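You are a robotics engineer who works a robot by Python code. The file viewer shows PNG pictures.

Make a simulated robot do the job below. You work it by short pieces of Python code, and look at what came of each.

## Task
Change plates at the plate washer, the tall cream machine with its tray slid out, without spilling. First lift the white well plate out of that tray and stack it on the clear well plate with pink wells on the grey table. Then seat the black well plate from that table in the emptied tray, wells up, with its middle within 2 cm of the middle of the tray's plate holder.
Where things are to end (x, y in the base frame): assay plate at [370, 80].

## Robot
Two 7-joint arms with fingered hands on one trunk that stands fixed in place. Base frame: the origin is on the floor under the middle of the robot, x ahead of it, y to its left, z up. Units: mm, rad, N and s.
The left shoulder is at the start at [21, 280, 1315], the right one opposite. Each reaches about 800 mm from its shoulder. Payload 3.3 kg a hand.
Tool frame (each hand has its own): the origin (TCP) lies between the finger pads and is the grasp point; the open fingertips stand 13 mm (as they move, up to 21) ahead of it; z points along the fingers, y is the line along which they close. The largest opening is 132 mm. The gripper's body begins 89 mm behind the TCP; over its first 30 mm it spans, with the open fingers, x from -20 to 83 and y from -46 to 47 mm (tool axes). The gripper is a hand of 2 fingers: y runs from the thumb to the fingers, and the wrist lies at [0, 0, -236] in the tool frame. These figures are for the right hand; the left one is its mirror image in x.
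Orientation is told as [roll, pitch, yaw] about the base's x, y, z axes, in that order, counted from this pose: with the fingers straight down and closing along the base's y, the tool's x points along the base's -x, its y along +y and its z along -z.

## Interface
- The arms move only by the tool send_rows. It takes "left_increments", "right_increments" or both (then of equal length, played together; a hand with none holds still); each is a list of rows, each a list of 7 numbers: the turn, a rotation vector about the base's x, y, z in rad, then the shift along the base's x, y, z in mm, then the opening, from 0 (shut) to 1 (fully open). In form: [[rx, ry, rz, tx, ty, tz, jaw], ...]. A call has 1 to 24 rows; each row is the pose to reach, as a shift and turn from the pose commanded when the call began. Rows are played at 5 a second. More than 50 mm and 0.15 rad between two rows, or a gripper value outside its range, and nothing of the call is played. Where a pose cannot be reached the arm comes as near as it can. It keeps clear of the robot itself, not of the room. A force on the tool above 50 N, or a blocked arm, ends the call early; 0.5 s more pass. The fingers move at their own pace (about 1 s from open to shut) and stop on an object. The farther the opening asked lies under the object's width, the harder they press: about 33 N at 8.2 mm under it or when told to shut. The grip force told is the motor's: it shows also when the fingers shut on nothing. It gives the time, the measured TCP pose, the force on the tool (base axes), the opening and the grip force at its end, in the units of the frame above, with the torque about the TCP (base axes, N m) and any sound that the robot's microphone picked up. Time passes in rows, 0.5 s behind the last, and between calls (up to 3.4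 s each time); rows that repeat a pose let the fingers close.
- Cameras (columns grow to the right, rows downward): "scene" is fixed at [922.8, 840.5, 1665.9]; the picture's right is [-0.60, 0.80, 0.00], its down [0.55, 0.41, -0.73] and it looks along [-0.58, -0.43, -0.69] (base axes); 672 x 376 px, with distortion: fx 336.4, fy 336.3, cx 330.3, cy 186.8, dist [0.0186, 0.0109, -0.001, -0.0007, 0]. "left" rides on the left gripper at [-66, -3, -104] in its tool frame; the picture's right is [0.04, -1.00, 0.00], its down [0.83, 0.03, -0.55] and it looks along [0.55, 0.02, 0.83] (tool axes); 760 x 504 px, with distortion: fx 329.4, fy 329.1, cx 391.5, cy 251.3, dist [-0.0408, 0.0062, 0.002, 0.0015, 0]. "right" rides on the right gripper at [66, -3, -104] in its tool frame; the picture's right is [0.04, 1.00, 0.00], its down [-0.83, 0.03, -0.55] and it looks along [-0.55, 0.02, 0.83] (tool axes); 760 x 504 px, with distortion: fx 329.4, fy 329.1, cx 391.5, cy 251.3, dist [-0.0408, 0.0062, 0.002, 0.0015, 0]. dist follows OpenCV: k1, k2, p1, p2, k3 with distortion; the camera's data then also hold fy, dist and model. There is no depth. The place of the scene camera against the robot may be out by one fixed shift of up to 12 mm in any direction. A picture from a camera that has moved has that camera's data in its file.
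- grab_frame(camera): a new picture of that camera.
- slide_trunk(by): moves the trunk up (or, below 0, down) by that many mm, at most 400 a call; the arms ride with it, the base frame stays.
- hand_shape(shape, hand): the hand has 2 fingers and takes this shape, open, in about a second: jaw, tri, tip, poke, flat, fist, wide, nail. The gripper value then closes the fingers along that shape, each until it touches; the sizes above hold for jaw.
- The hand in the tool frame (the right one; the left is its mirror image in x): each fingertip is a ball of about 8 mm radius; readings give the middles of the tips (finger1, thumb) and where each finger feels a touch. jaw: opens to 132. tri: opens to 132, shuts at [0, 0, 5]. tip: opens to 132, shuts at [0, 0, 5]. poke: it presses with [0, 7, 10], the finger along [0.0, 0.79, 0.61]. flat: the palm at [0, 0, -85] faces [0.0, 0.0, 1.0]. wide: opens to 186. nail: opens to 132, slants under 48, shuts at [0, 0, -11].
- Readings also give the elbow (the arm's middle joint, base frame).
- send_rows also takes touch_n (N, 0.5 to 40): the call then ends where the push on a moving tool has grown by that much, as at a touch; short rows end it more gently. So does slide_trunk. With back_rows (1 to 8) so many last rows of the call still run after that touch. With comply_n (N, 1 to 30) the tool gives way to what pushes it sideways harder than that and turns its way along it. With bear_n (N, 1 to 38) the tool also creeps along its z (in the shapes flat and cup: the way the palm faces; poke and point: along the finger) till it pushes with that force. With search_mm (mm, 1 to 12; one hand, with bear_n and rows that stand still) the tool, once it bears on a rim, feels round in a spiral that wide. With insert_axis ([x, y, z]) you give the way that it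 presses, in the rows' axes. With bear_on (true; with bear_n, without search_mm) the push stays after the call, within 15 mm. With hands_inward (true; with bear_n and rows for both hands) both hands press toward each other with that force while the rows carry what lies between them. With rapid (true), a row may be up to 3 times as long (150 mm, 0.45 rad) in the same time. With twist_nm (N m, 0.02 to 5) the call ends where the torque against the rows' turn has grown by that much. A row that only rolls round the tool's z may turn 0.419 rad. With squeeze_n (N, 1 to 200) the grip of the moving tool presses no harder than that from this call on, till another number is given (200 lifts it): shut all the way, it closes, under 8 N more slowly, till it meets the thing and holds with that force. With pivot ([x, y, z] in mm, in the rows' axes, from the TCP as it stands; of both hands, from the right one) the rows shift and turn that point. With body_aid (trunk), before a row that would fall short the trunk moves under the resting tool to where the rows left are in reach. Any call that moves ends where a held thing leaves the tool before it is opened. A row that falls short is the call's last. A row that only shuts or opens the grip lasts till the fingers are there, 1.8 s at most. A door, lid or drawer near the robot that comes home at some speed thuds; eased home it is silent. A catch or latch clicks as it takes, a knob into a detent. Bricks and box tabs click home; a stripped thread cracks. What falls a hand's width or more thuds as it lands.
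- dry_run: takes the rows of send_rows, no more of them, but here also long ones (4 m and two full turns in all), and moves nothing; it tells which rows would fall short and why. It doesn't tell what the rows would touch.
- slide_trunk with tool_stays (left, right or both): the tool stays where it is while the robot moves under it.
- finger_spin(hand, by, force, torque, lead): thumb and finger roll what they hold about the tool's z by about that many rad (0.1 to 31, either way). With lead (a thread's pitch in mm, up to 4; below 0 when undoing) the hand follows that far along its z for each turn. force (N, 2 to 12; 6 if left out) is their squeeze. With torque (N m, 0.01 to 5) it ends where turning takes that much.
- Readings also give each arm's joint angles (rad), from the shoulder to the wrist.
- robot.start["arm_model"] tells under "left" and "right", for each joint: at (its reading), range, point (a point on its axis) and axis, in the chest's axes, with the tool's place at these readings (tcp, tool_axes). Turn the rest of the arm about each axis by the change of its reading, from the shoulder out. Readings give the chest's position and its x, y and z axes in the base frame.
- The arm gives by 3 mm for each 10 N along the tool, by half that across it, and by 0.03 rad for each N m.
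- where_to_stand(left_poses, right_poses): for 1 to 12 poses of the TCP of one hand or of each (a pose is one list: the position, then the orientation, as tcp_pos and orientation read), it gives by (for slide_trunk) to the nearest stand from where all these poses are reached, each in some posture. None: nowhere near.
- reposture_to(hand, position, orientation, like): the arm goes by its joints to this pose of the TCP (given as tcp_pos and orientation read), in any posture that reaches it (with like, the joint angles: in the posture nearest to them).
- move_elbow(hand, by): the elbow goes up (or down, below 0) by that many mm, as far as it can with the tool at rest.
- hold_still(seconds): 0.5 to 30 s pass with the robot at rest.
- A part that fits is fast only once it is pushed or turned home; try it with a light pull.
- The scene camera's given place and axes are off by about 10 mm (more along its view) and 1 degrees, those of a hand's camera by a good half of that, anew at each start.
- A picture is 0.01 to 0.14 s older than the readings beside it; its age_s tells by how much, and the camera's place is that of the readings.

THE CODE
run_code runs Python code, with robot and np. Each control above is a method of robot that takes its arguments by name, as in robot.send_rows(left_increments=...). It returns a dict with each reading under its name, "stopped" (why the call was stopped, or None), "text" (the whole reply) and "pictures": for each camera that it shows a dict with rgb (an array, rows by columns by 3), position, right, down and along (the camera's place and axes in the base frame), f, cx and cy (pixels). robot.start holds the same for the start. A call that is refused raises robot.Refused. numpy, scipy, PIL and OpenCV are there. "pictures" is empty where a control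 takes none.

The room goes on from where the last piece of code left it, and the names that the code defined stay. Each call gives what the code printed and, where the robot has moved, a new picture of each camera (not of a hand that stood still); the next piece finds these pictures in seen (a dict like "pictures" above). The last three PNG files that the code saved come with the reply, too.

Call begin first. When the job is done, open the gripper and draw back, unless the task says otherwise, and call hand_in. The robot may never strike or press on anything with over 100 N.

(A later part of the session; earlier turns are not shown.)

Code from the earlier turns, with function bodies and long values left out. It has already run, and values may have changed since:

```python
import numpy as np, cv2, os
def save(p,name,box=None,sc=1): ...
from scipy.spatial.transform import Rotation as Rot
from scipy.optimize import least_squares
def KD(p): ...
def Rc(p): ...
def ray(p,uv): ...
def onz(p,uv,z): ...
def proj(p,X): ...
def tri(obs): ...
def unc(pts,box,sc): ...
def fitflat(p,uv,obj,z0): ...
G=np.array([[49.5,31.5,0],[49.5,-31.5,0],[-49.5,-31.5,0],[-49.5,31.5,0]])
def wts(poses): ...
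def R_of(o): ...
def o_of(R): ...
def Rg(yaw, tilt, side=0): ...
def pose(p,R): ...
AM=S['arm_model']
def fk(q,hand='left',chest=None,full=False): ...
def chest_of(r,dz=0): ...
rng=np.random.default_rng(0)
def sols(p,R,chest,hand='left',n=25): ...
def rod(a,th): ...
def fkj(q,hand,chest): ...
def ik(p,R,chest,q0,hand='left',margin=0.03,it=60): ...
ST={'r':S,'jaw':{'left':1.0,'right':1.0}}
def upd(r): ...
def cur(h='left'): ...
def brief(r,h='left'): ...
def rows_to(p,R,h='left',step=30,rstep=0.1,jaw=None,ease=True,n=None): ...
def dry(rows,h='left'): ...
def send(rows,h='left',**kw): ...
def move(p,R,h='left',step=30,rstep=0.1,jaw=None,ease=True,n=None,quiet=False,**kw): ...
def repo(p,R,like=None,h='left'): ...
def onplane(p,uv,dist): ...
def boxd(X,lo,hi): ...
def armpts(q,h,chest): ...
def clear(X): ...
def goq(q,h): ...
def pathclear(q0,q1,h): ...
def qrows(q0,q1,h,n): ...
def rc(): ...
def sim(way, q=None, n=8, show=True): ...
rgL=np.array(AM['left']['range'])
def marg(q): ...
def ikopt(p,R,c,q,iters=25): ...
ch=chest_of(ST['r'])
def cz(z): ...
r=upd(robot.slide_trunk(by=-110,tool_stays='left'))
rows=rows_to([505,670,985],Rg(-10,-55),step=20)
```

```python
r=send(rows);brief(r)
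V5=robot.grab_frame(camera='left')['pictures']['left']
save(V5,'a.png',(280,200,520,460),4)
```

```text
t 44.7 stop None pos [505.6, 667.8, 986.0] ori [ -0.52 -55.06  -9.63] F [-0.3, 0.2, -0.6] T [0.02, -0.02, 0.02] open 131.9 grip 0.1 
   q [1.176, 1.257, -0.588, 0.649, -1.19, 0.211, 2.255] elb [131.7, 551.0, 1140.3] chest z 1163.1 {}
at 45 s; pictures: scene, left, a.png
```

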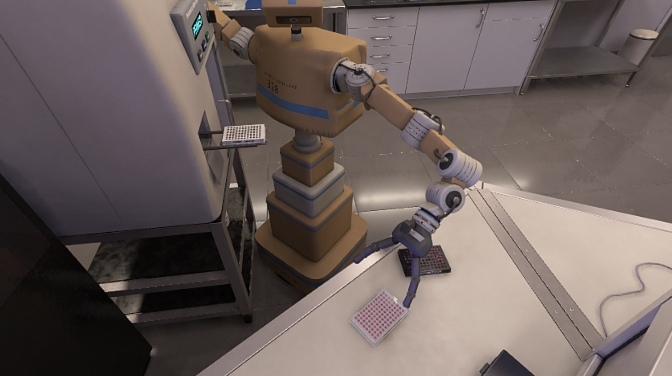

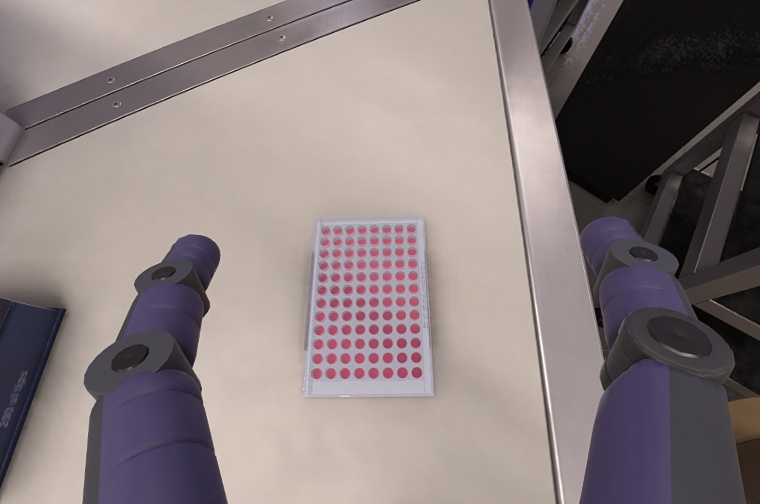

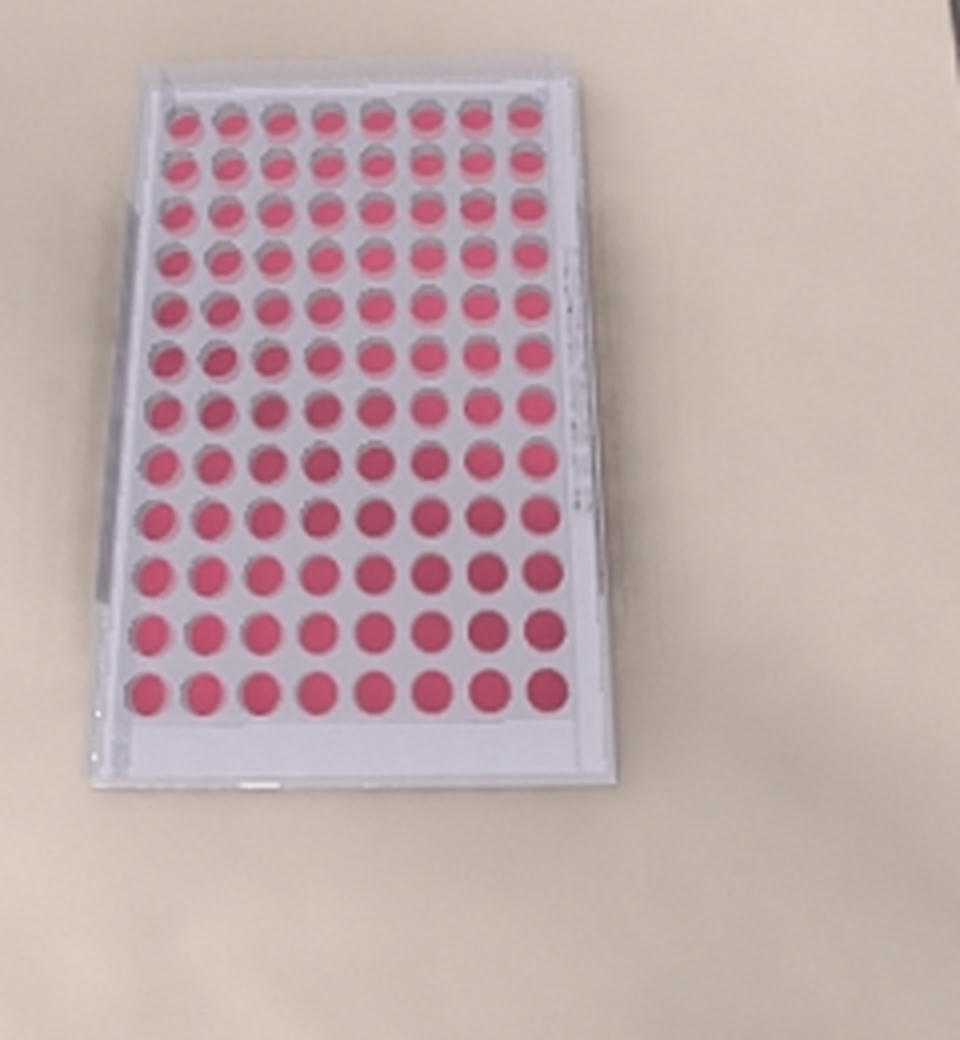

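```python
def fitplate(p,uv,z0):
    # uv: far-left, far-right, near-right, near-left well centres (12 along far-near)
    best=None
    for g in (G,G*[1,-1,1]):
        x,e=fitflat(p,uv,g,z0)
        if best is None or e<best[1]:best=(x,e)
    x,e=best;return np.r_[x[:3],(np.degrees(x[3])+90)%180-90],e
pk=unc([(183,123),(525,116),(547,690),(146,694)],(280,200),4)
print(fitplate(V5,pk,885))
x,_=fitplate(V5,pk,885)
print(onz(V5,unc([(91,791),(617,786),(578,76),(145,84)],(280,200),4),x[2]-2))
r=upd(robot.slide_trunk(by=-55));brief(r);rc()
for tgt in ([515,688,895],[525,686,895],[535,684,895]):
    print(tgt,dry(rows_to(tgt,Rg(-10,-55),step=20)))
```

```text
(array([517.26, 685.21, 880.92, -10.59]), np.float64(0.12739287177418604))
[[461.97 735.92 878.92]
 [447.08 655.81 878.92]
 [566.95 633.5  878.92]
 [582.51 713.54 878.92]]
t 46.0 stop the arm was blocked (no touch is felt); the commanded pose is now the measured one pos [505.4, 668.4, 936.2] ori [ -0.46 -55.29  -9.57] F [-0.2, -0.6, 0.1] T [-0.02, 0.02, 0.0] open 131.9 grip 0.1 
   q [1.103, 1.196, -0.293, 0.539, -1.276, 0.045, 2.08] elb [141.8, 550.5, 1094.9] chest z 1126.6 {}
right elb [  52. -551. 1238.] wr [-111. -732. 1333.] tcp [ -52. -902. 1487.] [104, 225, 418, 469] lowered [104, 225, 418, 469]
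[515, 688, 895] every row is in reach
left fingertips at the last pose, as now bent (base frame): [[532.0, 761.0, 892.0], [506.0, 614.0, 892.0]]
[525, 686, 895] every row is in reach
left fingertips at the last pose, as now bent (base frame): [[542.0, 759.0, 892.0], [516.0, 612.0, 892.0]]
[535, 684, 895] every row is in reach
left fingertips at the last pose, as now bent (base frame): [[552.0, 757.0, 892.0], [526.0, 610.0, 892.0]]
at 46 s; pictures: scene, right, left
```

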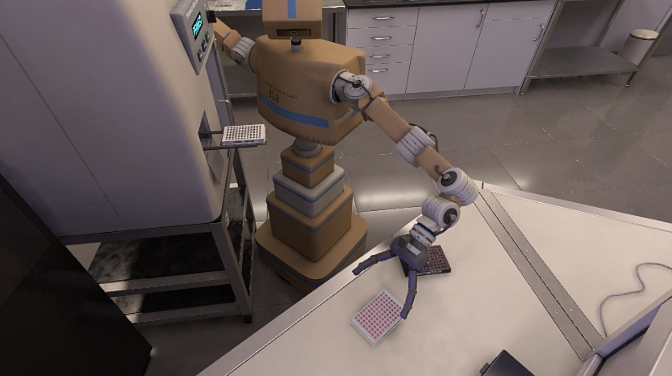

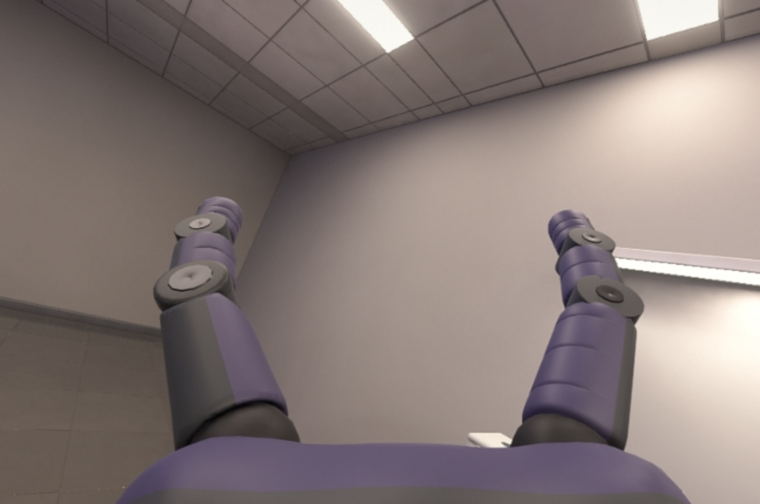

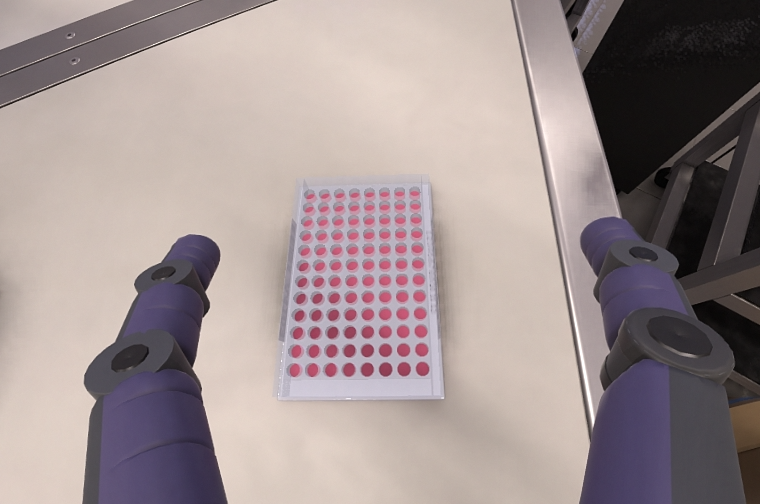

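```python
print(r['text'])
V6=seen['left']
r2=upd(robot.hold_still(seconds=0.6));print(r2['text'])
sc=robot.grab_frame(camera='scene')['pictures']['scene'];save(sc,'a.png',(170,0,520,330),3.5)
save(V6,'b.png',(260,160,470,420),4)
```

```text
clock: 46.0
left_tcp_pos: [505.4, 668.4, 936.2]
left_orientation: [-0.008, -0.965, -0.167]
left_ft_force: [-0.2, -0.6, 0.1]
left_torque: [-0.02, 0.02, 0.0]
left_opening: 131.9
left_gripper_force: 0.1
left_shape: jaw
left_fingertips: [[0.4, 74.2, 5.6], [-0.3, -74.9, 4.7]]
left_joint angles: [1.103, 1.196, -0.293, 0.539, -1.276, 0.045, 2.08]
left_elbow: [141.8, 550.5, 1094.9]
right_tcp_pos: [-46.2, -900.1, 1487.2]
right_orientation: [2.696, 0.765, -1.84]
right_ft_force: [-0.2, 0.0, 0.7]
right_torque: [0.0, 0.03, -0.01]
right_opening: 132.0
right_gripper_force: 0.0
right_shape: jaw
right_fingertips: [[0.2, 74.3, 4.7], [0.6, -73.7, 5.0]]
right_joint angles: [2.754, 1.126, 0.52, 0.96, -0.595, -1.0, 0.108]
right_elbow: [57.1, -548.9, 1239.9]
the right upper arm leant on something, up to 16 N
trunk travel left (down, up): [-407.0, 354.0]
chest position: [11.4, 0.6, 1126.6]
chest axes: [[0.9987, 0.0, -0.0501], [0.0, 1.0, 0.0], [0.0501, 0.0, 0.9987]]
stops so far: 1
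stopped: the arm was blocked (no touch is felt); the commanded pose is now the measured one
clock: 46.6
left_tcp_pos: [505.2, 668.4, 936.3]
left_orientation: [-0.008, -0.963, -0.166]
left_ft_force: [0.5, 0.1, 0.3]
left_mean force: [0.23, -0.29, -0.32]
left_torque: [0.01, -0.02, 0.0]
left_opening: 131.9
left_gripper_force: 0.0
left_shape: jaw
left_fingertips: [[0.4, 74.2, 5.6], [-0.3, -74.9, 4.7]]
left_joint angles: [1.105, 1.196, -0.295, 0.541, -1.276, 0.044, 2.08]
left_elbow: [141.8, 550.5, 1094.9]
right_tcp_pos: [-46.5, -900.1, 1487.2]
right_orientation: [2.696, 0.765, -1.84]
right_ft_force: [0.3, 0.6, 0.7]
right_mean force: [0.23, -0.12, -0.28]
right_torque: [-0.01, -0.02, 0.01]
right_opening: 132.0
right_gripper_force: 0.1
right_shape: jaw
right_fingertips: [[0.2, 74.3, 4.7], [0.6, -73.7, 5.0]]
right_joint angles: [2.754, 1.126, 0.518, 0.96, -0.595, -1.0, 0.108]
right_elbow: [57.1, -548.9, 1239.9]
trunk travel left (down, up): [-407.0, 354.0]
chest position: [11.2, 0.5, 1126.5]
chest axes: [[0.9988, 0.0, -0.05], [0.0, 1.0, 0.0001], [0.05, -0.0001, 0.9988]]
stops so far: 1
at 47 s; pictures: scene, a.png, b.png
```

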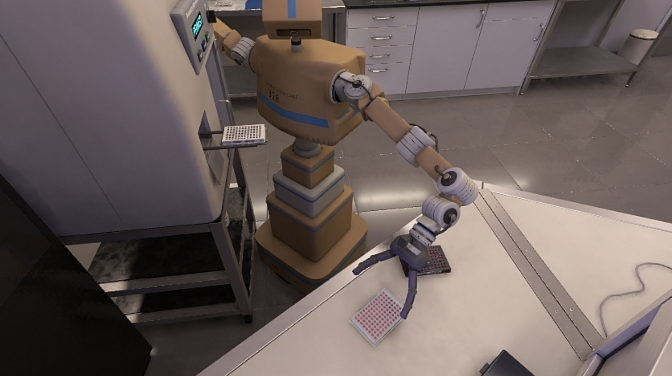

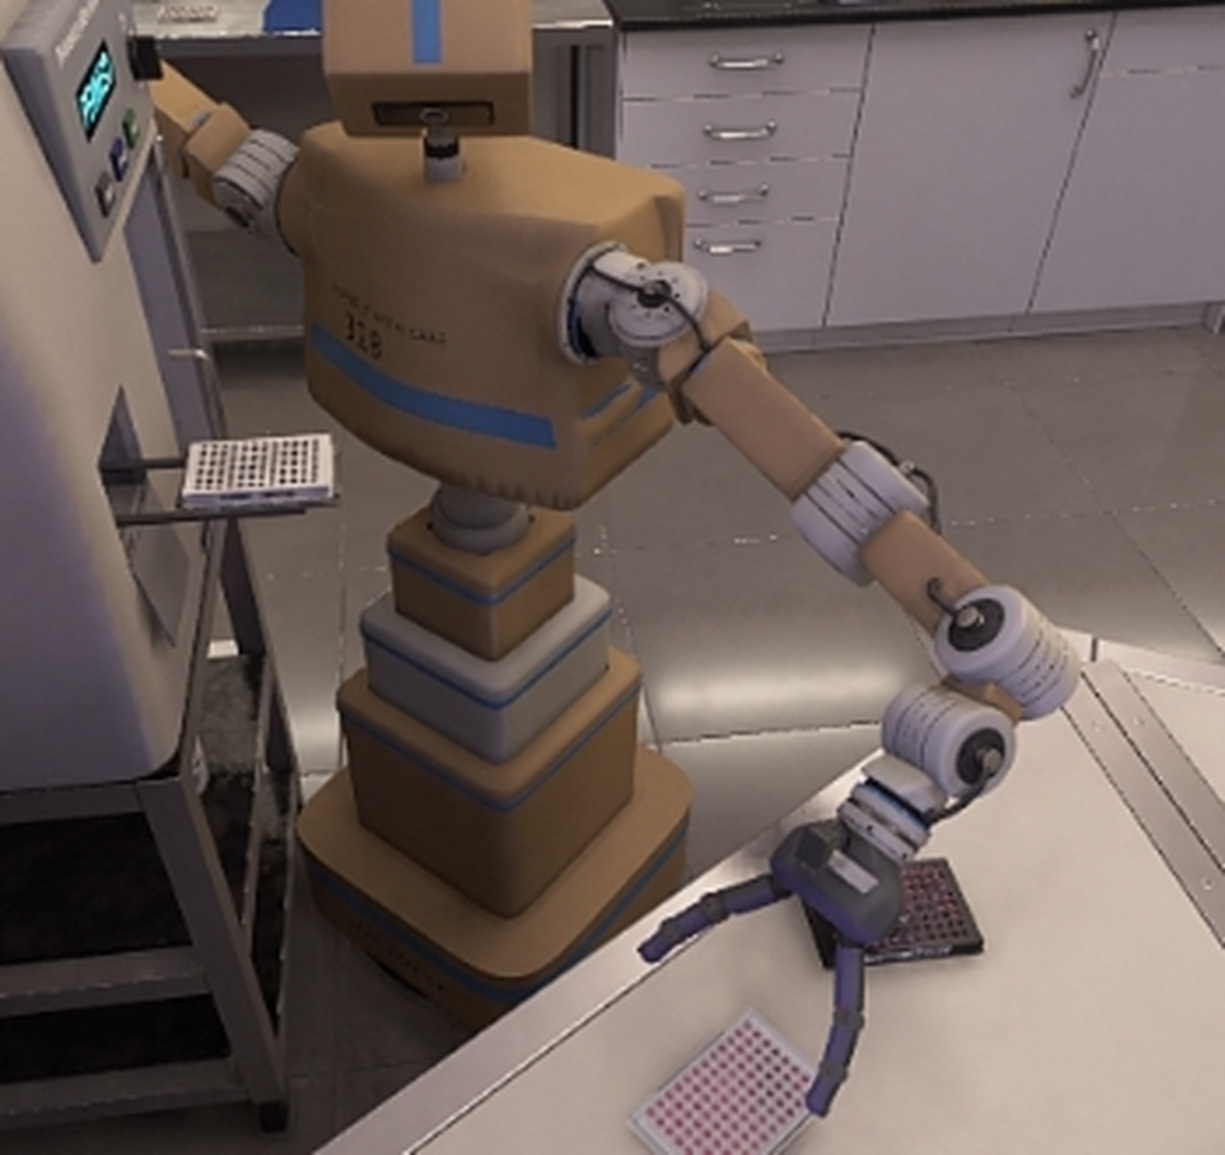

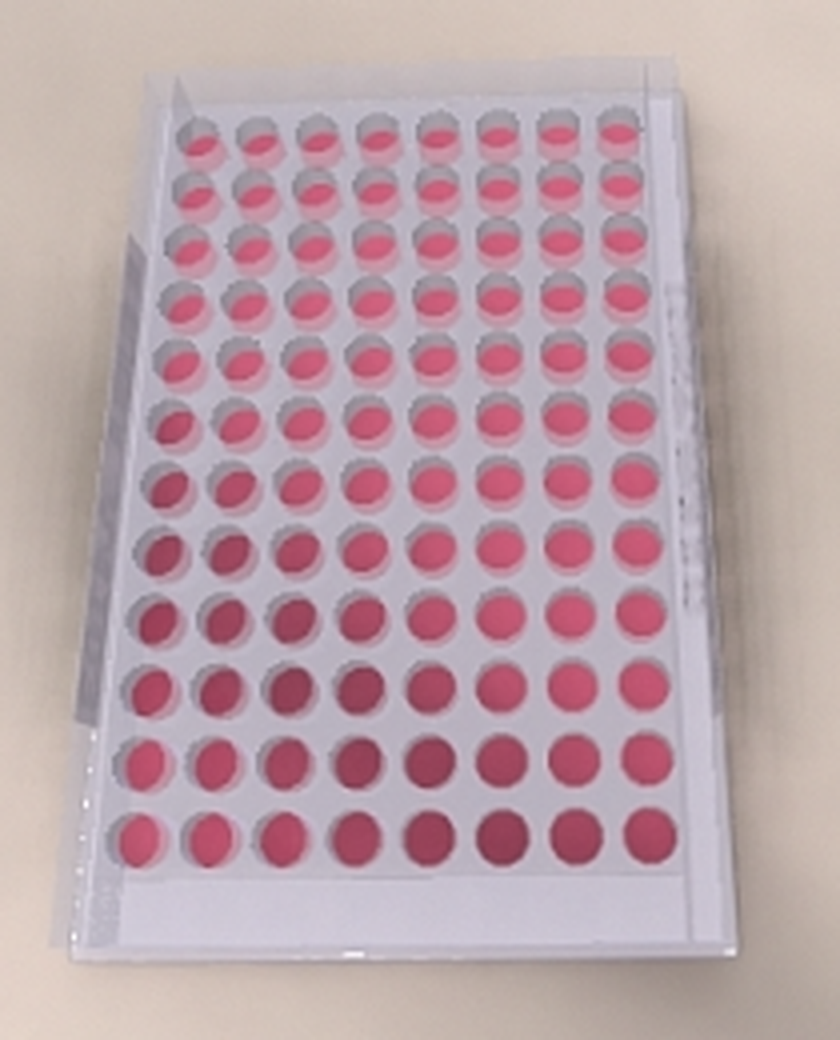

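```python
LOG=[]
def upd(r):
    ST['r']={**ST['r'],**{k:v for k,v in r.items()}};LOG.append(r['text'])
    for l in r['text'].split('\n'):
        if not(l.startswith(('left_','right_','clock','trunk travel','chest ','stops so far'))): print('  !!',l)
    return r
print([k for k in ST['r'].keys()])
pk=unc([(198,136),(619,125),(650,835),(135,840)],(260,160),4);print(fitplate(V6,pk,885))
r=upd(robot.slide_trunk(by=120));brief(r);brief(r,'right');rc();print(r['chest position'],r['chest axes'])
```

```text
['stopped', 'text', 'clock', 'left_tcp_pos', 'left_orientation', 'left_ft_force', 'left_torque', 'left_opening', 'left_gripper_force', 'left_shape', 'left_fingertips', 'left_joint angles', 'left_elbow', 'right_tcp_pos', 'right_orientation', 'right_ft_force', 'right_torque', 'right_opening', 'right_gripper_force', 'right_shape', 'right_fingertips', 'right_joint angles', 'right_elbow', 'trunk travel left (down, up)', 'chest position', 'chest axes', 'pictures', 'arm_model', "right joints allow a turn about the tool's z of", "left joints allow a turn about the tool's z of", 'left hand out of reach, approached as far as the arm can', 'the right upper arm leant on something, up to 16 N', 'stops so far', 'left_mean force', 'right_mean force']
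(array([517.01, 685.99, 881.32, -10.61]), np.float64(0.349516954704089))
t 48.6 stop None pos [505.0, 669.0, 1054.4] ori [ -0.52 -55.18  -9.51] F [-0.2, 0.6, -0.7] T [0.03, 0.0, -0.03] open 131.9 grip 0.0 
   q [1.248, 1.147, -0.372, 0.349, -1.295, -0.009, 1.951] elb [153.3, 542.1, 1227.3] chest z 1244.5 {}
t 48.6 stop None pos [-46.4, -898.3, 1606.6] ori [ 154.47   43.83 -105.42] F [0.4, 0.2, -0.3] T [0.02, 0.0, -0.01] open 132.0 grip 0.1 
   q [2.655, 1.168, 0.49, 0.958, -0.654, -0.942, 0.232] elb [51.5, -551.5, 1346.0] chest z 1244.5 {}
right elb [  48. -557. 1345.] wr [-110. -733. 1452.] tcp [ -51. -903. 1606.] [94, 233, 424, 469] lowered [94, 233, 424, 469]
[5.0, -0.8, 1244.5] [[0.9999, 0.0, -0.016], [0.0, 1.0, 0.0001], [0.016, -0.0001, 0.9999]]
at 49 s; pictures: scene, right, left
```

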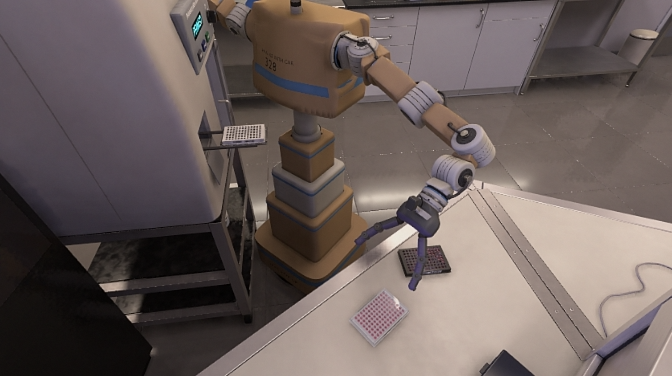

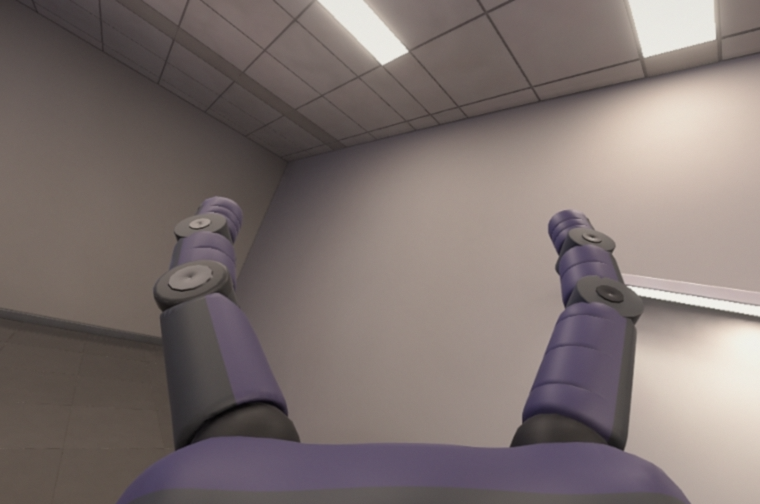

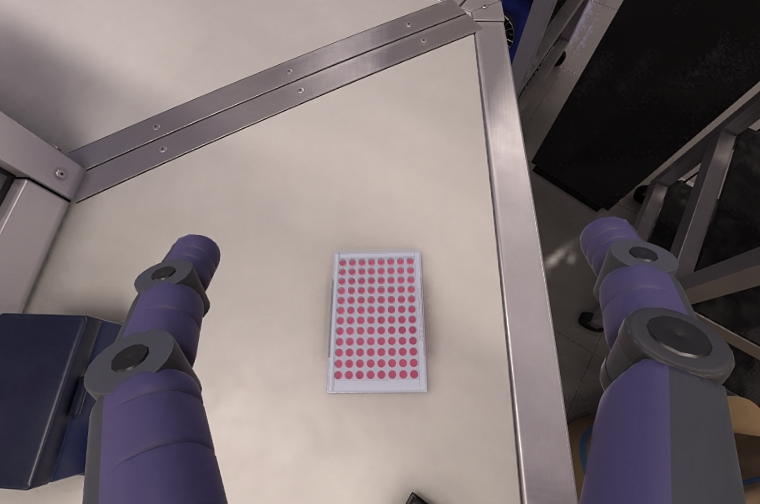

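```python
qr=np.array(ST['r']['right_joint angles']);rgR=np.array(AM['right']['range'])
tgt=np.array([110,-380,1130.])
def f(q):
    t,R,pts,_=fkj(q,'right',chest_of(ST['r']))
    c=t+R@[66,-3,-104];a=R@np.array([-.55,.02,.83]);dd=(tgt-c)/np.linalg.norm(tgt-c)
    m=np.minimum(q-rgR[:,0],rgR[:,1]-q)
    return np.r_[5*(a-dd),0.3*(q-qr),3*np.maximum(0.35-m,0),0.03*max(pts[3][0]+60,0),0.02*max(t[0]+100,0),0.02*max(t[1]+450,0),0.02*max(1050-t[2],0)]
res=[]
for i in range(12):
    r_=least_squares(f,np.clip(qr+rng.normal(0,.7,7),rgR[:,0]+.01,rgR[:,1]-.01),bounds=(rgR[:,0],rgR[:,1]),max_nfev=60);res.append((r_.cost,r_.x,np.linalg.norm(r_.fun[:3])/5))
res.sort(key=lambda a:a[0])
for c,q,a in res[:12:2]:
    t,R,pts,_=fkj(q,'right',chest_of(ST['r']));print(round(c,2),q,round(a,2),pts[3].round(),pts[5].round(),t.round())
qv=res[0][1]
for s in np.linspace(0,1,6):
    A,t,R,pts=armpts(qr*(1-s)+qv*s,'right',chest_of(ST['r']));print('elb',pts[3].round(),'wr',pts[5].round(),'tcp',t.round())
```

```text
2.5 [ 1.97  2.47 -0.42  1.51  0.46  2.01 -1.46] 0.25 [-192. -475. 1185.] [-274. -563. 1420.] [ -77. -433. 1407.]
3.16 [ 1.72  1.77  2.33  1.25 -0.45  2.01 -1.44] 0.35 [ -52. -565. 1214.] [-243. -634. 1044.] [-154. -415. 1037.]
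3.16 [ 1.72  1.77  2.33  1.25 -0.45  2.01 -1.44] 0.35 [ -52. -565. 1214.] [-243. -634. 1044.] [-154. -415. 1037.]
4.71 [ 1.6   2.23  0.83  0.03  0.02 -2.01  1.57] 0.51 [-174. -501. 1260.] [-328. -723. 1243.] [-141. -748. 1101.]
4.71 [ 1.6   2.23  0.83  0.03  0.02 -2.01  1.57] 0.51 [-174. -501. 1260.] [-328. -723. 1244.] [-141. -749. 1102.]
4.71 [ 1.59  2.23  0.84  0.03  0.02 -2.01  1.57] 0.51 [-173. -501. 1263.] [-327. -723. 1248.] [-141. -750. 1105.]
elb [  48. -557. 1345.] wr [-110. -733. 1452.] tcp [ -51. -903. 1606.]
elb [  19. -573. 1287.] wr [-163. -728. 1402.] tcp [-249. -889. 1553.]
elb [ -25. -572. 1237.] wr [-215. -698. 1380.] tcp [-372. -735. 1553.]
elb [ -79. -555. 1202.] wr [-253. -655. 1383.] tcp [-334. -545. 1576.]
elb [-137. -522. 1184.] wr [-271. -608. 1400.] tcp [-187. -434. 1536.]
elb [-192. -475. 1185.] wr [-274. -563. 1420.] tcp [ -77. -433. 1407.]
at 49 s; pictures: none, as the robot has not moved
```

```python
qv=np.array([2.0,2.25,-0.3,1.3,0.4,1.75,-1.4])
def maxstep(rows):
    z=[[0]*7]+rows
    return max(np.linalg.norm((Rot.from_rotvec(a[:3])*Rot.from_rotvec(b_[:3]).inv()).as_rotvec()) for a,b_ in zip(z[1:],z[:-1])),max(np.linalg.norm(np.array(a[3:6])-b_[3:6]) for a,b_ in zip(z[1:],z[:-1]))
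for k in (3,2,1):
    q0=np.array(ST['r']['right_joint angles']);q1=q0+(qv-q0)/k
    rows=qrows(q0,q1,'right',18);tx=dry(rows,'right');print(maxstep(rows),tx)
    if not tx.startswith('every'):break
    r=send(rows,'right');brief(r,'right');rc()
    if r['stopped']:break
```

```text
(np.float64(0.07998433492086891), np.float64(16.13224057360149)) every row is in reach
right fingertips at the last pose, as now bent (base frame): [[-325.0, -779.0, 1586.0], [-289.0, -907.0, 1521.0]]
  !! right joints allow a turn about the tool's z of: [3.84, -2.618]
t 53.2 stop None pos [-304.1, -840.6, 1551.3] ori [146.56  37.41 173.55] F [0.8, -0.9, 0.1] T [-0.02, 0.03, 0.01] open 132.0 grip 0.0 
   q [2.471, 1.504, 0.255, 1.073, -0.344, -0.059, -0.361] elb [7.9, -571.8, 1272.3] chest z 1246.6 {}
right elb [   7. -574. 1273.] wr [-176. -727. 1393.] tcp [-310. -844. 1550.] [95, 274, 459, 511] lowered [95, 274, 459, 511]
(np.float64(0.08211776464393858), np.float64(16.006576141671726)) every row is in reach
right fingertips at the last pose, as now bent (base frame): [[-272.0, -556.0, 1601.0], [-405.0, -600.0, 1552.0]]
  !! right joints allow a turn about the tool's z of: [4.538, -3.142]
t 57.2 stop None pos [-336.6, -579.1, 1574.0] ori [157.51  30.71  96.49] F [0.1, 0.2, 0.0] T [0.0, 0.01, 0.01] open 132.0 grip 0.0 
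   q [2.218, 1.843, 0.072, 1.182, -0.094, 0.843, -0.972] elb [-58.5, -558.4, 1222.3] chest z 1245.0 {}
right elb [ -62. -564. 1220.] wr [-239. -685. 1384.] tcp [-343. -585. 1572.] [96, 315, 476, 526] lowered [96, 315, 476, 526]
(np.float64(0.08043397133424637), np.float64(15.82887900534721)) every row is in reach
right fingertips at the last pose, as now bent (base frame): [[-71.0, -497.0, 1512.0], [-173.0, -394.0, 1481.0]]
  !! right joints allow a turn about the tool's z of: [5.934, -2.443]
t 61.8 stop None pos [-124.8, -448.2, 1496.6] ori [149.71  65.37  16.56] F [0.2, 0.3, -0.2] T [0.01, 0.02, 0.0] open 132.0 grip 0.1 
   q [2.007, 2.29, -0.319, 1.323, 0.241, 1.728, -1.567] elb [-156.4, -507.0, 1194.1] chest z 1245.0 {}
right elb [-161. -508. 1193.] wr [-274. -620. 1410.] tcp [-130. -453. 1496.] [96, 349, 470, 307] lowered [96, 349, 470, 291]
at 62 s; pictures: scene, right
```

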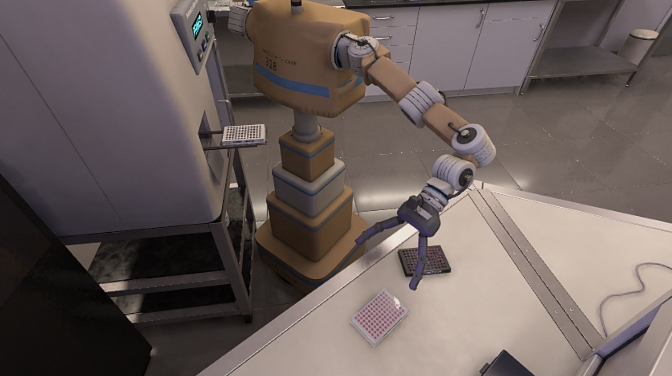

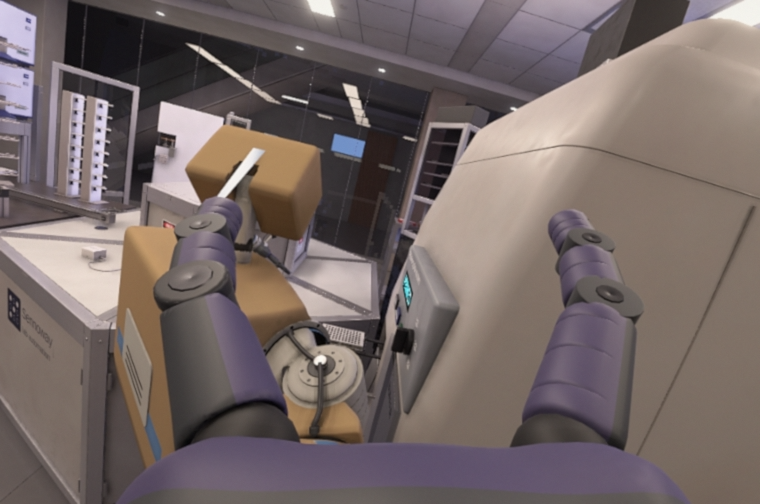

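```python
VR3=seen['right'];save(VR3,'a.png',(220,220,500,460),4)
for dz in (-50,-30,-25):
    r=upd(robot.slide_trunk(by=dz));brief(r);rc();print(r['chest position'],r['chest axes'][2],r['right_joint angles'])
    if r['stopped'] or 'leant' in r['text']:break
```

```text
t 63.0 stop None pos [504.8, 668.8, 1005.9] ori [ -0.52 -55.18  -9.51] F [0.7, -0.3, -0.3] T [-0.01, 0.0, 0.01] open 131.9 grip 0.1 
   q [1.218, 1.138, -0.236, 0.337, -1.312, -0.098, 1.901] elb [156.4, 543.7, 1174.9] chest z 1197.8 {}
right elb [-135. -526. 1164.] wr [-274. -618. 1360.] tcp [-130. -451. 1446.] [96, 343, 466, 294] lowered [96, 343, 466, 291]
[5.7, 1.3, 1197.8] [0.0254, 0.0004, 0.9997] [1.974, 2.166, -0.225, 1.244, 0.733, 1.805, -1.042]
t 64.1 stop None pos [504.7, 669.0, 976.5] ori [ -0.52 -55.18  -9.51] F [-0.5, -0.2, 0.6] T [0.0, -0.01, -0.01] open 131.9 grip 0.0 
   q [1.178, 1.134, -0.12, 0.36, -1.328, -0.166, 1.885] elb [152.9, 541.3, 1139.5] chest z 1167.4 {}
right elb [-116. -540. 1155.] wr [-274. -621. 1330.] tcp [-129. -454. 1416.] [104, 337, 467, 292] lowered [104, 337, 467, 292]
[7.4, -0.8, 1167.4] [0.0343, 0.0004, 0.9994] [1.888, 2.065, -0.026, 1.175, 0.935, 1.908, -0.749]
t 65.0 stop None pos [504.4, 670.1, 951.9] ori [ -0.52 -55.18  -9.51] F [0.6, -0.2, 0.3] T [-0.01, -0.01, 0.03] open 131.9 grip 0.1 
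   q [1.159, 1.133, -0.056, 0.374, -1.339, -0.204, 1.88] elb [154.6, 542.4, 1111.7] chest z 1141.9 {}
right elb [-104. -545. 1143.] wr [-273. -620. 1304.] tcp [-129. -453. 1390.] [113, 332, 464, 291] lowered [113, 332, 464, 291]
[10.0, 0.1, 1141.9] [0.0431, 0.0003, 0.9991] [1.813, 2.009, 0.147, 1.141, 1.004, 1.984, -0.606]
at 65 s; pictures: scene, right, left, a.png
```

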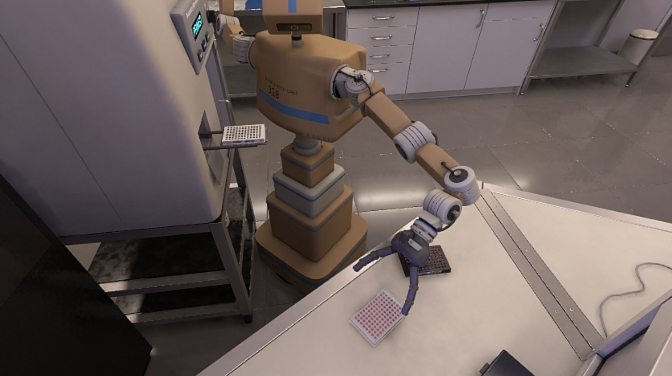

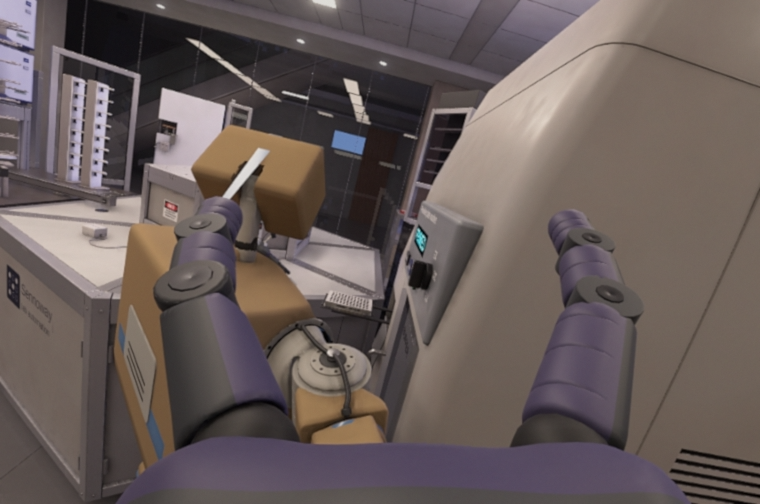

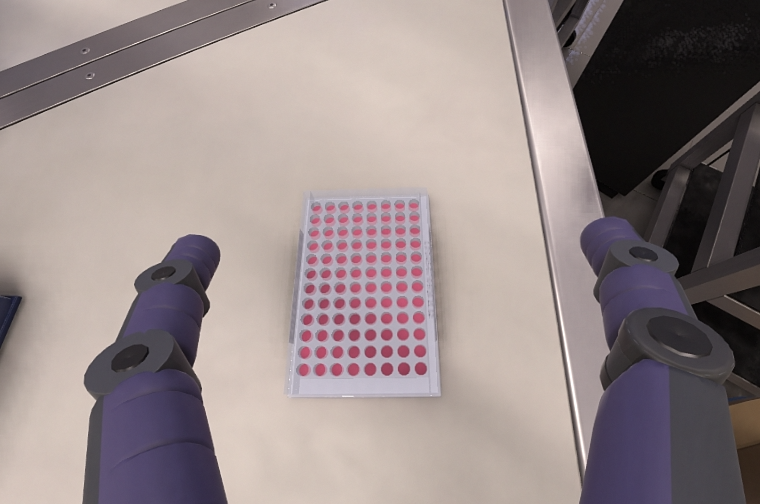

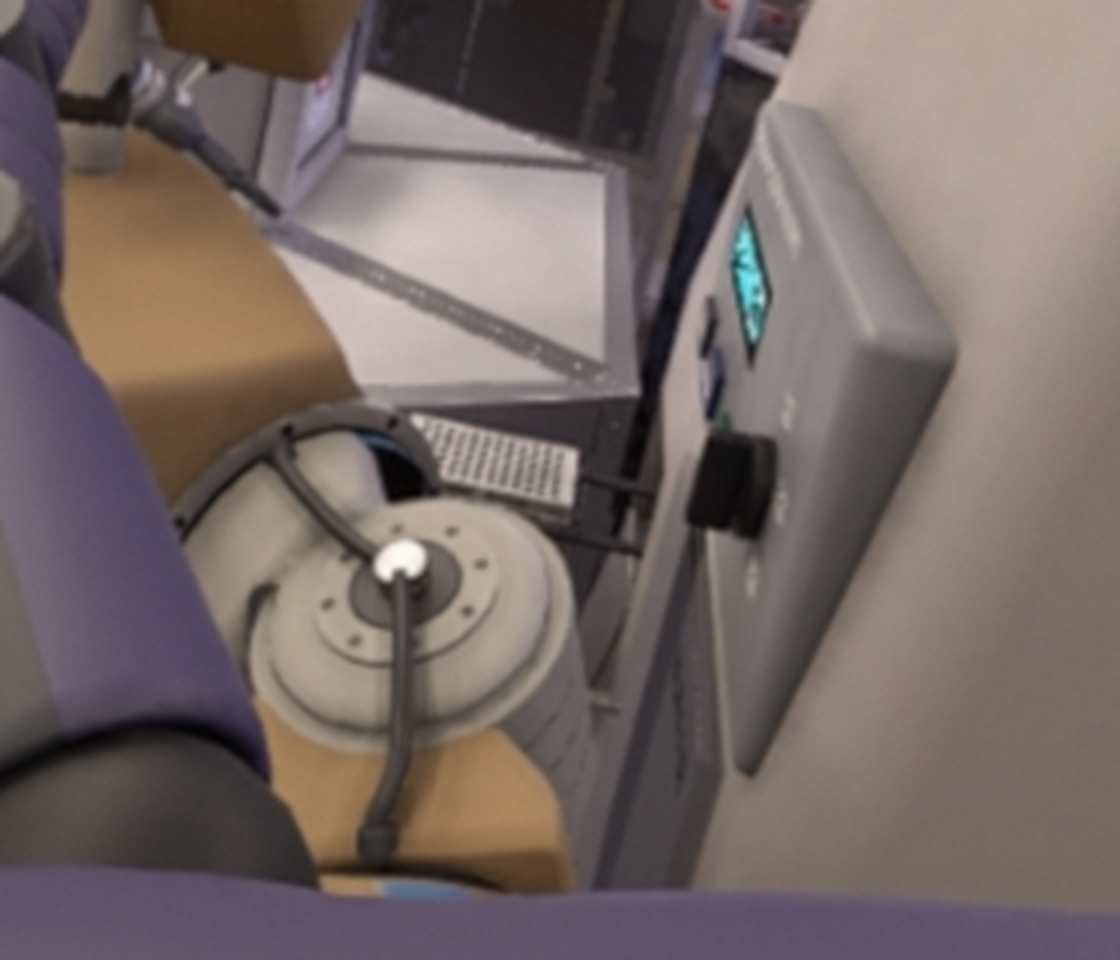

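```python
V7=seen['left']
for tgt in ([513,686.5,890],[523,684.5,890],[513,686.5,930]):
    print(tgt,dry(rows_to(tgt,Rg(-10.6,-55),step=15)).split('\n')[0])
r=upd(robot.slide_trunk(by=-20));brief(r);rc()
if not r['stopped'] and 'leant' not in r['text']:
    rows=rows_to([513,686.5,905],Rg(-10.6,-55),step=10);tx=dry(rows);print(tx)
    if tx.startswith('every'): r=send(rows);brief(r)
```

```text
[513, 686.5, 890] every row is in reach
[523, 684.5, 890] every row is in reach
[513, 686.5, 930] every row is in reach
t 66.0 stop None pos [503.4, 668.7, 932.3] ori [ -0.52 -55.18  -9.51] F [0.9, -0.1, -0.4] T [0.02, 0.0, 0.03] open 131.9 grip 0.0 
   q [1.126, 1.133, 0.007, 0.407, -1.349, -0.229, 1.888] elb [148.8, 543.0, 1086.8] chest z 1121.4 {}
right elb [-100. -546. 1127.] wr [-273. -619. 1284.] tcp [-129. -453. 1370.] [112, 329, 463, 290] lowered [112, 329, 463, 290]
every row is in reach
left fingertips at the last pose, as now bent (base frame): [[532.0, 759.0, 901.0], [505.0, 612.0, 901.0]]
  !! left joints allow a turn about the tool's z of: [3.84, -2.094]
t 68.0 stop None pos [513.6, 686.3, 903.5] ori [  0.06 -54.66 -10.6 ] F [1.2, 1.0, 0.2] T [-0.03, 0.02, -0.04] open 131.9 grip 0.1 
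   q [1.122, 1.002, 0.97, 0.019, -0.805, -0.979, 0.878] elb [156.9, 536.6, 1098.5] chest z 1148.8 {}
at 68 s; pictures: scene, right, left
```

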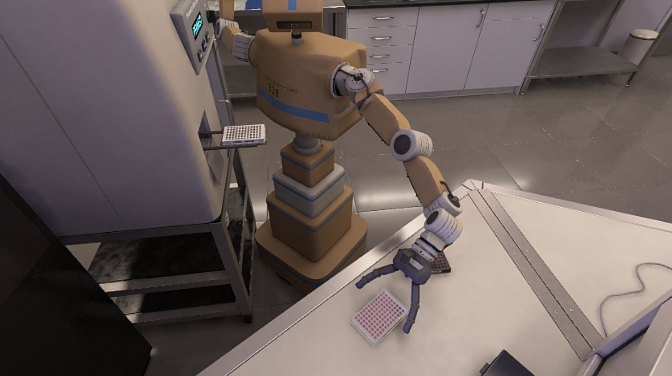

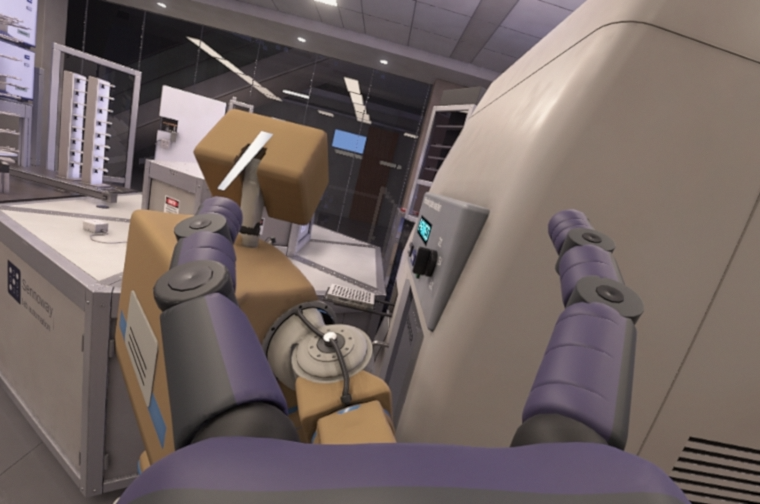

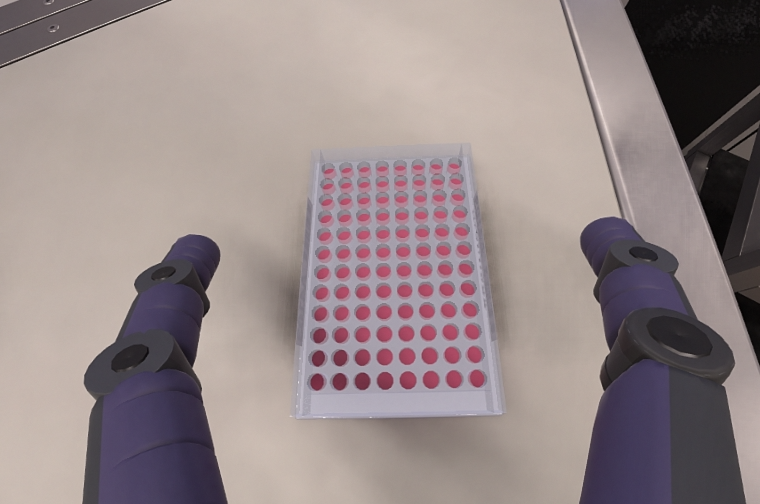

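```python
V8=seen['left'];print(r['chest position'],r['chest axes'])
def selfmotion(p,R,c,q,n=60,st=0.12):
    out=[]
    q,e=ik(p,R,c,q,margin=0.0)
    for sg in (1,-1):
        qq=q.copy();prev=None;L=[]
        for k in range(n):
            nv=np.linalg.svd(fkj(qq,'left',c)[3])[2][-1]
            if prev is None: nv=nv*sg*np.sign(nv[6])
            elif nv@prev<0: nv=-nv
            q2,e=ik(p,R,c,qq+st*nv,margin=0.0)
            if e>1 or np.linalg.norm(q2-qq)<st*.3:break
            qq=q2;prev=nv;L.append(qq)
        out=(L[::-1]+[q]) if sg==1 else out+L
    return out
c=chest_of(ST['r'])
for p,y,z in [([513,686.5,905],-10.6,1148),([513,686.5,905],-10.6,1100),([480,620,980],-10.6,1160)]:
    print(p,z)
    c2=(np.array([c[0][0],c[0][1],z]),c[1])
    for q in selfmotion(np.array(p,float),Rg(y,-55),c2,np.array([1.2,0.7,1.1,0.7,-0.3,-1.5,0.5]))[::4]:
        pts=fkj(q,'left',c2)[2];print('  ',q,marg(q).min().round(2),pts[3].round(),pts[4].round())
```

```text
[10.0, 0.7, 1148.8] [[0.9992, 0.0001, -0.0408], [-0.0001, 1.0, -0.0003], [0.0408, 0.0003, 0.9992]]
[513, 686.5, 905] 1148
   [ 1.11  0.99  1.05  0.04 -0.74 -1.03  0.8 ] 0.0 [ 156.  535. 1095.] [ 261.  691. 1026.]
   [ 1.03  0.87  1.22  0.29 -0.77 -1.19  0.82] 0.26 [ 172.  518. 1065.] [ 266.  687. 1016.]
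   [ 1.05  0.73  1.37  0.54 -0.59 -1.39  0.62] 0.51 [ 197.  493. 1048.] [ 279.  673. 1015.]
   [ 1.1   0.65  1.39  0.68 -0.28 -1.48  0.32] 0.53 [ 217.  476. 1048.] [ 293.  660. 1026.]
   [ 1.15  0.62  1.36  0.71  0.07 -1.5   0.  ] 0.51 [ 227.  470. 1056.] [ 305.  654. 1043.]
   [ 1.22  0.65  1.33  0.64  0.41 -1.45 -0.31] 0.55 [ 228.  476. 1073.] [ 316.  655. 1063.]
   [ 1.32  0.73  1.36  0.45  0.69 -1.32 -0.59] 0.42 [ 218.  493. 1098.] [ 320.  665. 1082.]
   [ 1.4   0.88  1.48  0.16  0.78 -1.09 -0.71] 0.12 [ 188.  520. 1118.] [ 311.  676. 1093.]
[513, 686.5, 905] 1100
   [ 1.25  1.03  0.84  0.03 -0.9  -1.02  1.02] 0.0 [ 155.  539. 1073.] [ 258.  702. 1020.]
   [ 1.13  0.93  1.07  0.27 -0.93 -1.19  1.05] 0.23 [ 169.  527. 1043.] [ 263.  700. 1009.]
   [ 1.12  0.79  1.28  0.52 -0.81 -1.42  0.89] 0.48 [ 194.  505. 1021.] [ 275.  686. 1002.]
   [ 1.15  0.68  1.34  0.7  -0.53 -1.55  0.61] 0.46 [ 217.  483. 1015.] [ 288.  670. 1008.]
   [ 1.19  0.62  1.3   0.8  -0.19 -1.59  0.3 ] 0.42 [ 231.  470. 1017.] [ 300.  658. 1022.]
   [ 1.23  0.61  1.24  0.8   0.17 -1.59 -0.  ] 0.41 [ 237.  467. 1026.] [ 311.  652. 1040.]
   [ 1.29  0.64  1.18  0.71  0.52 -1.55 -0.31] 0.46 [ 237.  473. 1043.] [ 321.  654. 1059.]
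   [ 1.4   0.71  1.19  0.53  0.8  -1.43 -0.59] 0.5 [ 228.  488. 1070.] [ 326.  662. 1078.]
   [ 1.53  0.83  1.3   0.27  0.93 -1.19 -0.76] 0.23 [ 202.  512. 1095.] [ 318.  675. 1093.]
[480, 620, 980] 1160
   [ 1.32  0.42  1.72  1.21 -1.18 -2.01  0.96] 0.0 [ 269.  423. 1084.] [ 278.  620. 1055.]
   [ 1.27  0.36  1.6   1.31 -0.86 -1.95  0.73] 0.05 [ 273.  409. 1072.] [ 277.  608. 1064.]
   [ 1.2   0.33  1.47  1.38 -0.49 -1.92  0.48] 0.09 [ 273.  398. 1058.] [ 281.  597. 1076.]
   [ 1.14  0.32  1.33  1.41 -0.11 -1.91  0.24] 0.1 [ 269.  396. 1046.] [ 288.  590. 1089.]
   [ 1.09  0.34  1.18  1.41  0.27 -1.91 -0.01] 0.1 [ 262.  400. 1038.] [ 297.  587. 1102.]
   [ 1.05  0.39  1.04  1.36  0.65 -1.93 -0.25] 0.07 [ 254.  412. 1035.] [ 307.  587. 1115.]
   [ 1.03  0.46  0.89  1.27  1.01 -1.98 -0.5 ] 0.03 [ 245.  428. 1038.] [ 319.  592. 1125.]
at 68 s; pictures: none, as the robot has not moved
```

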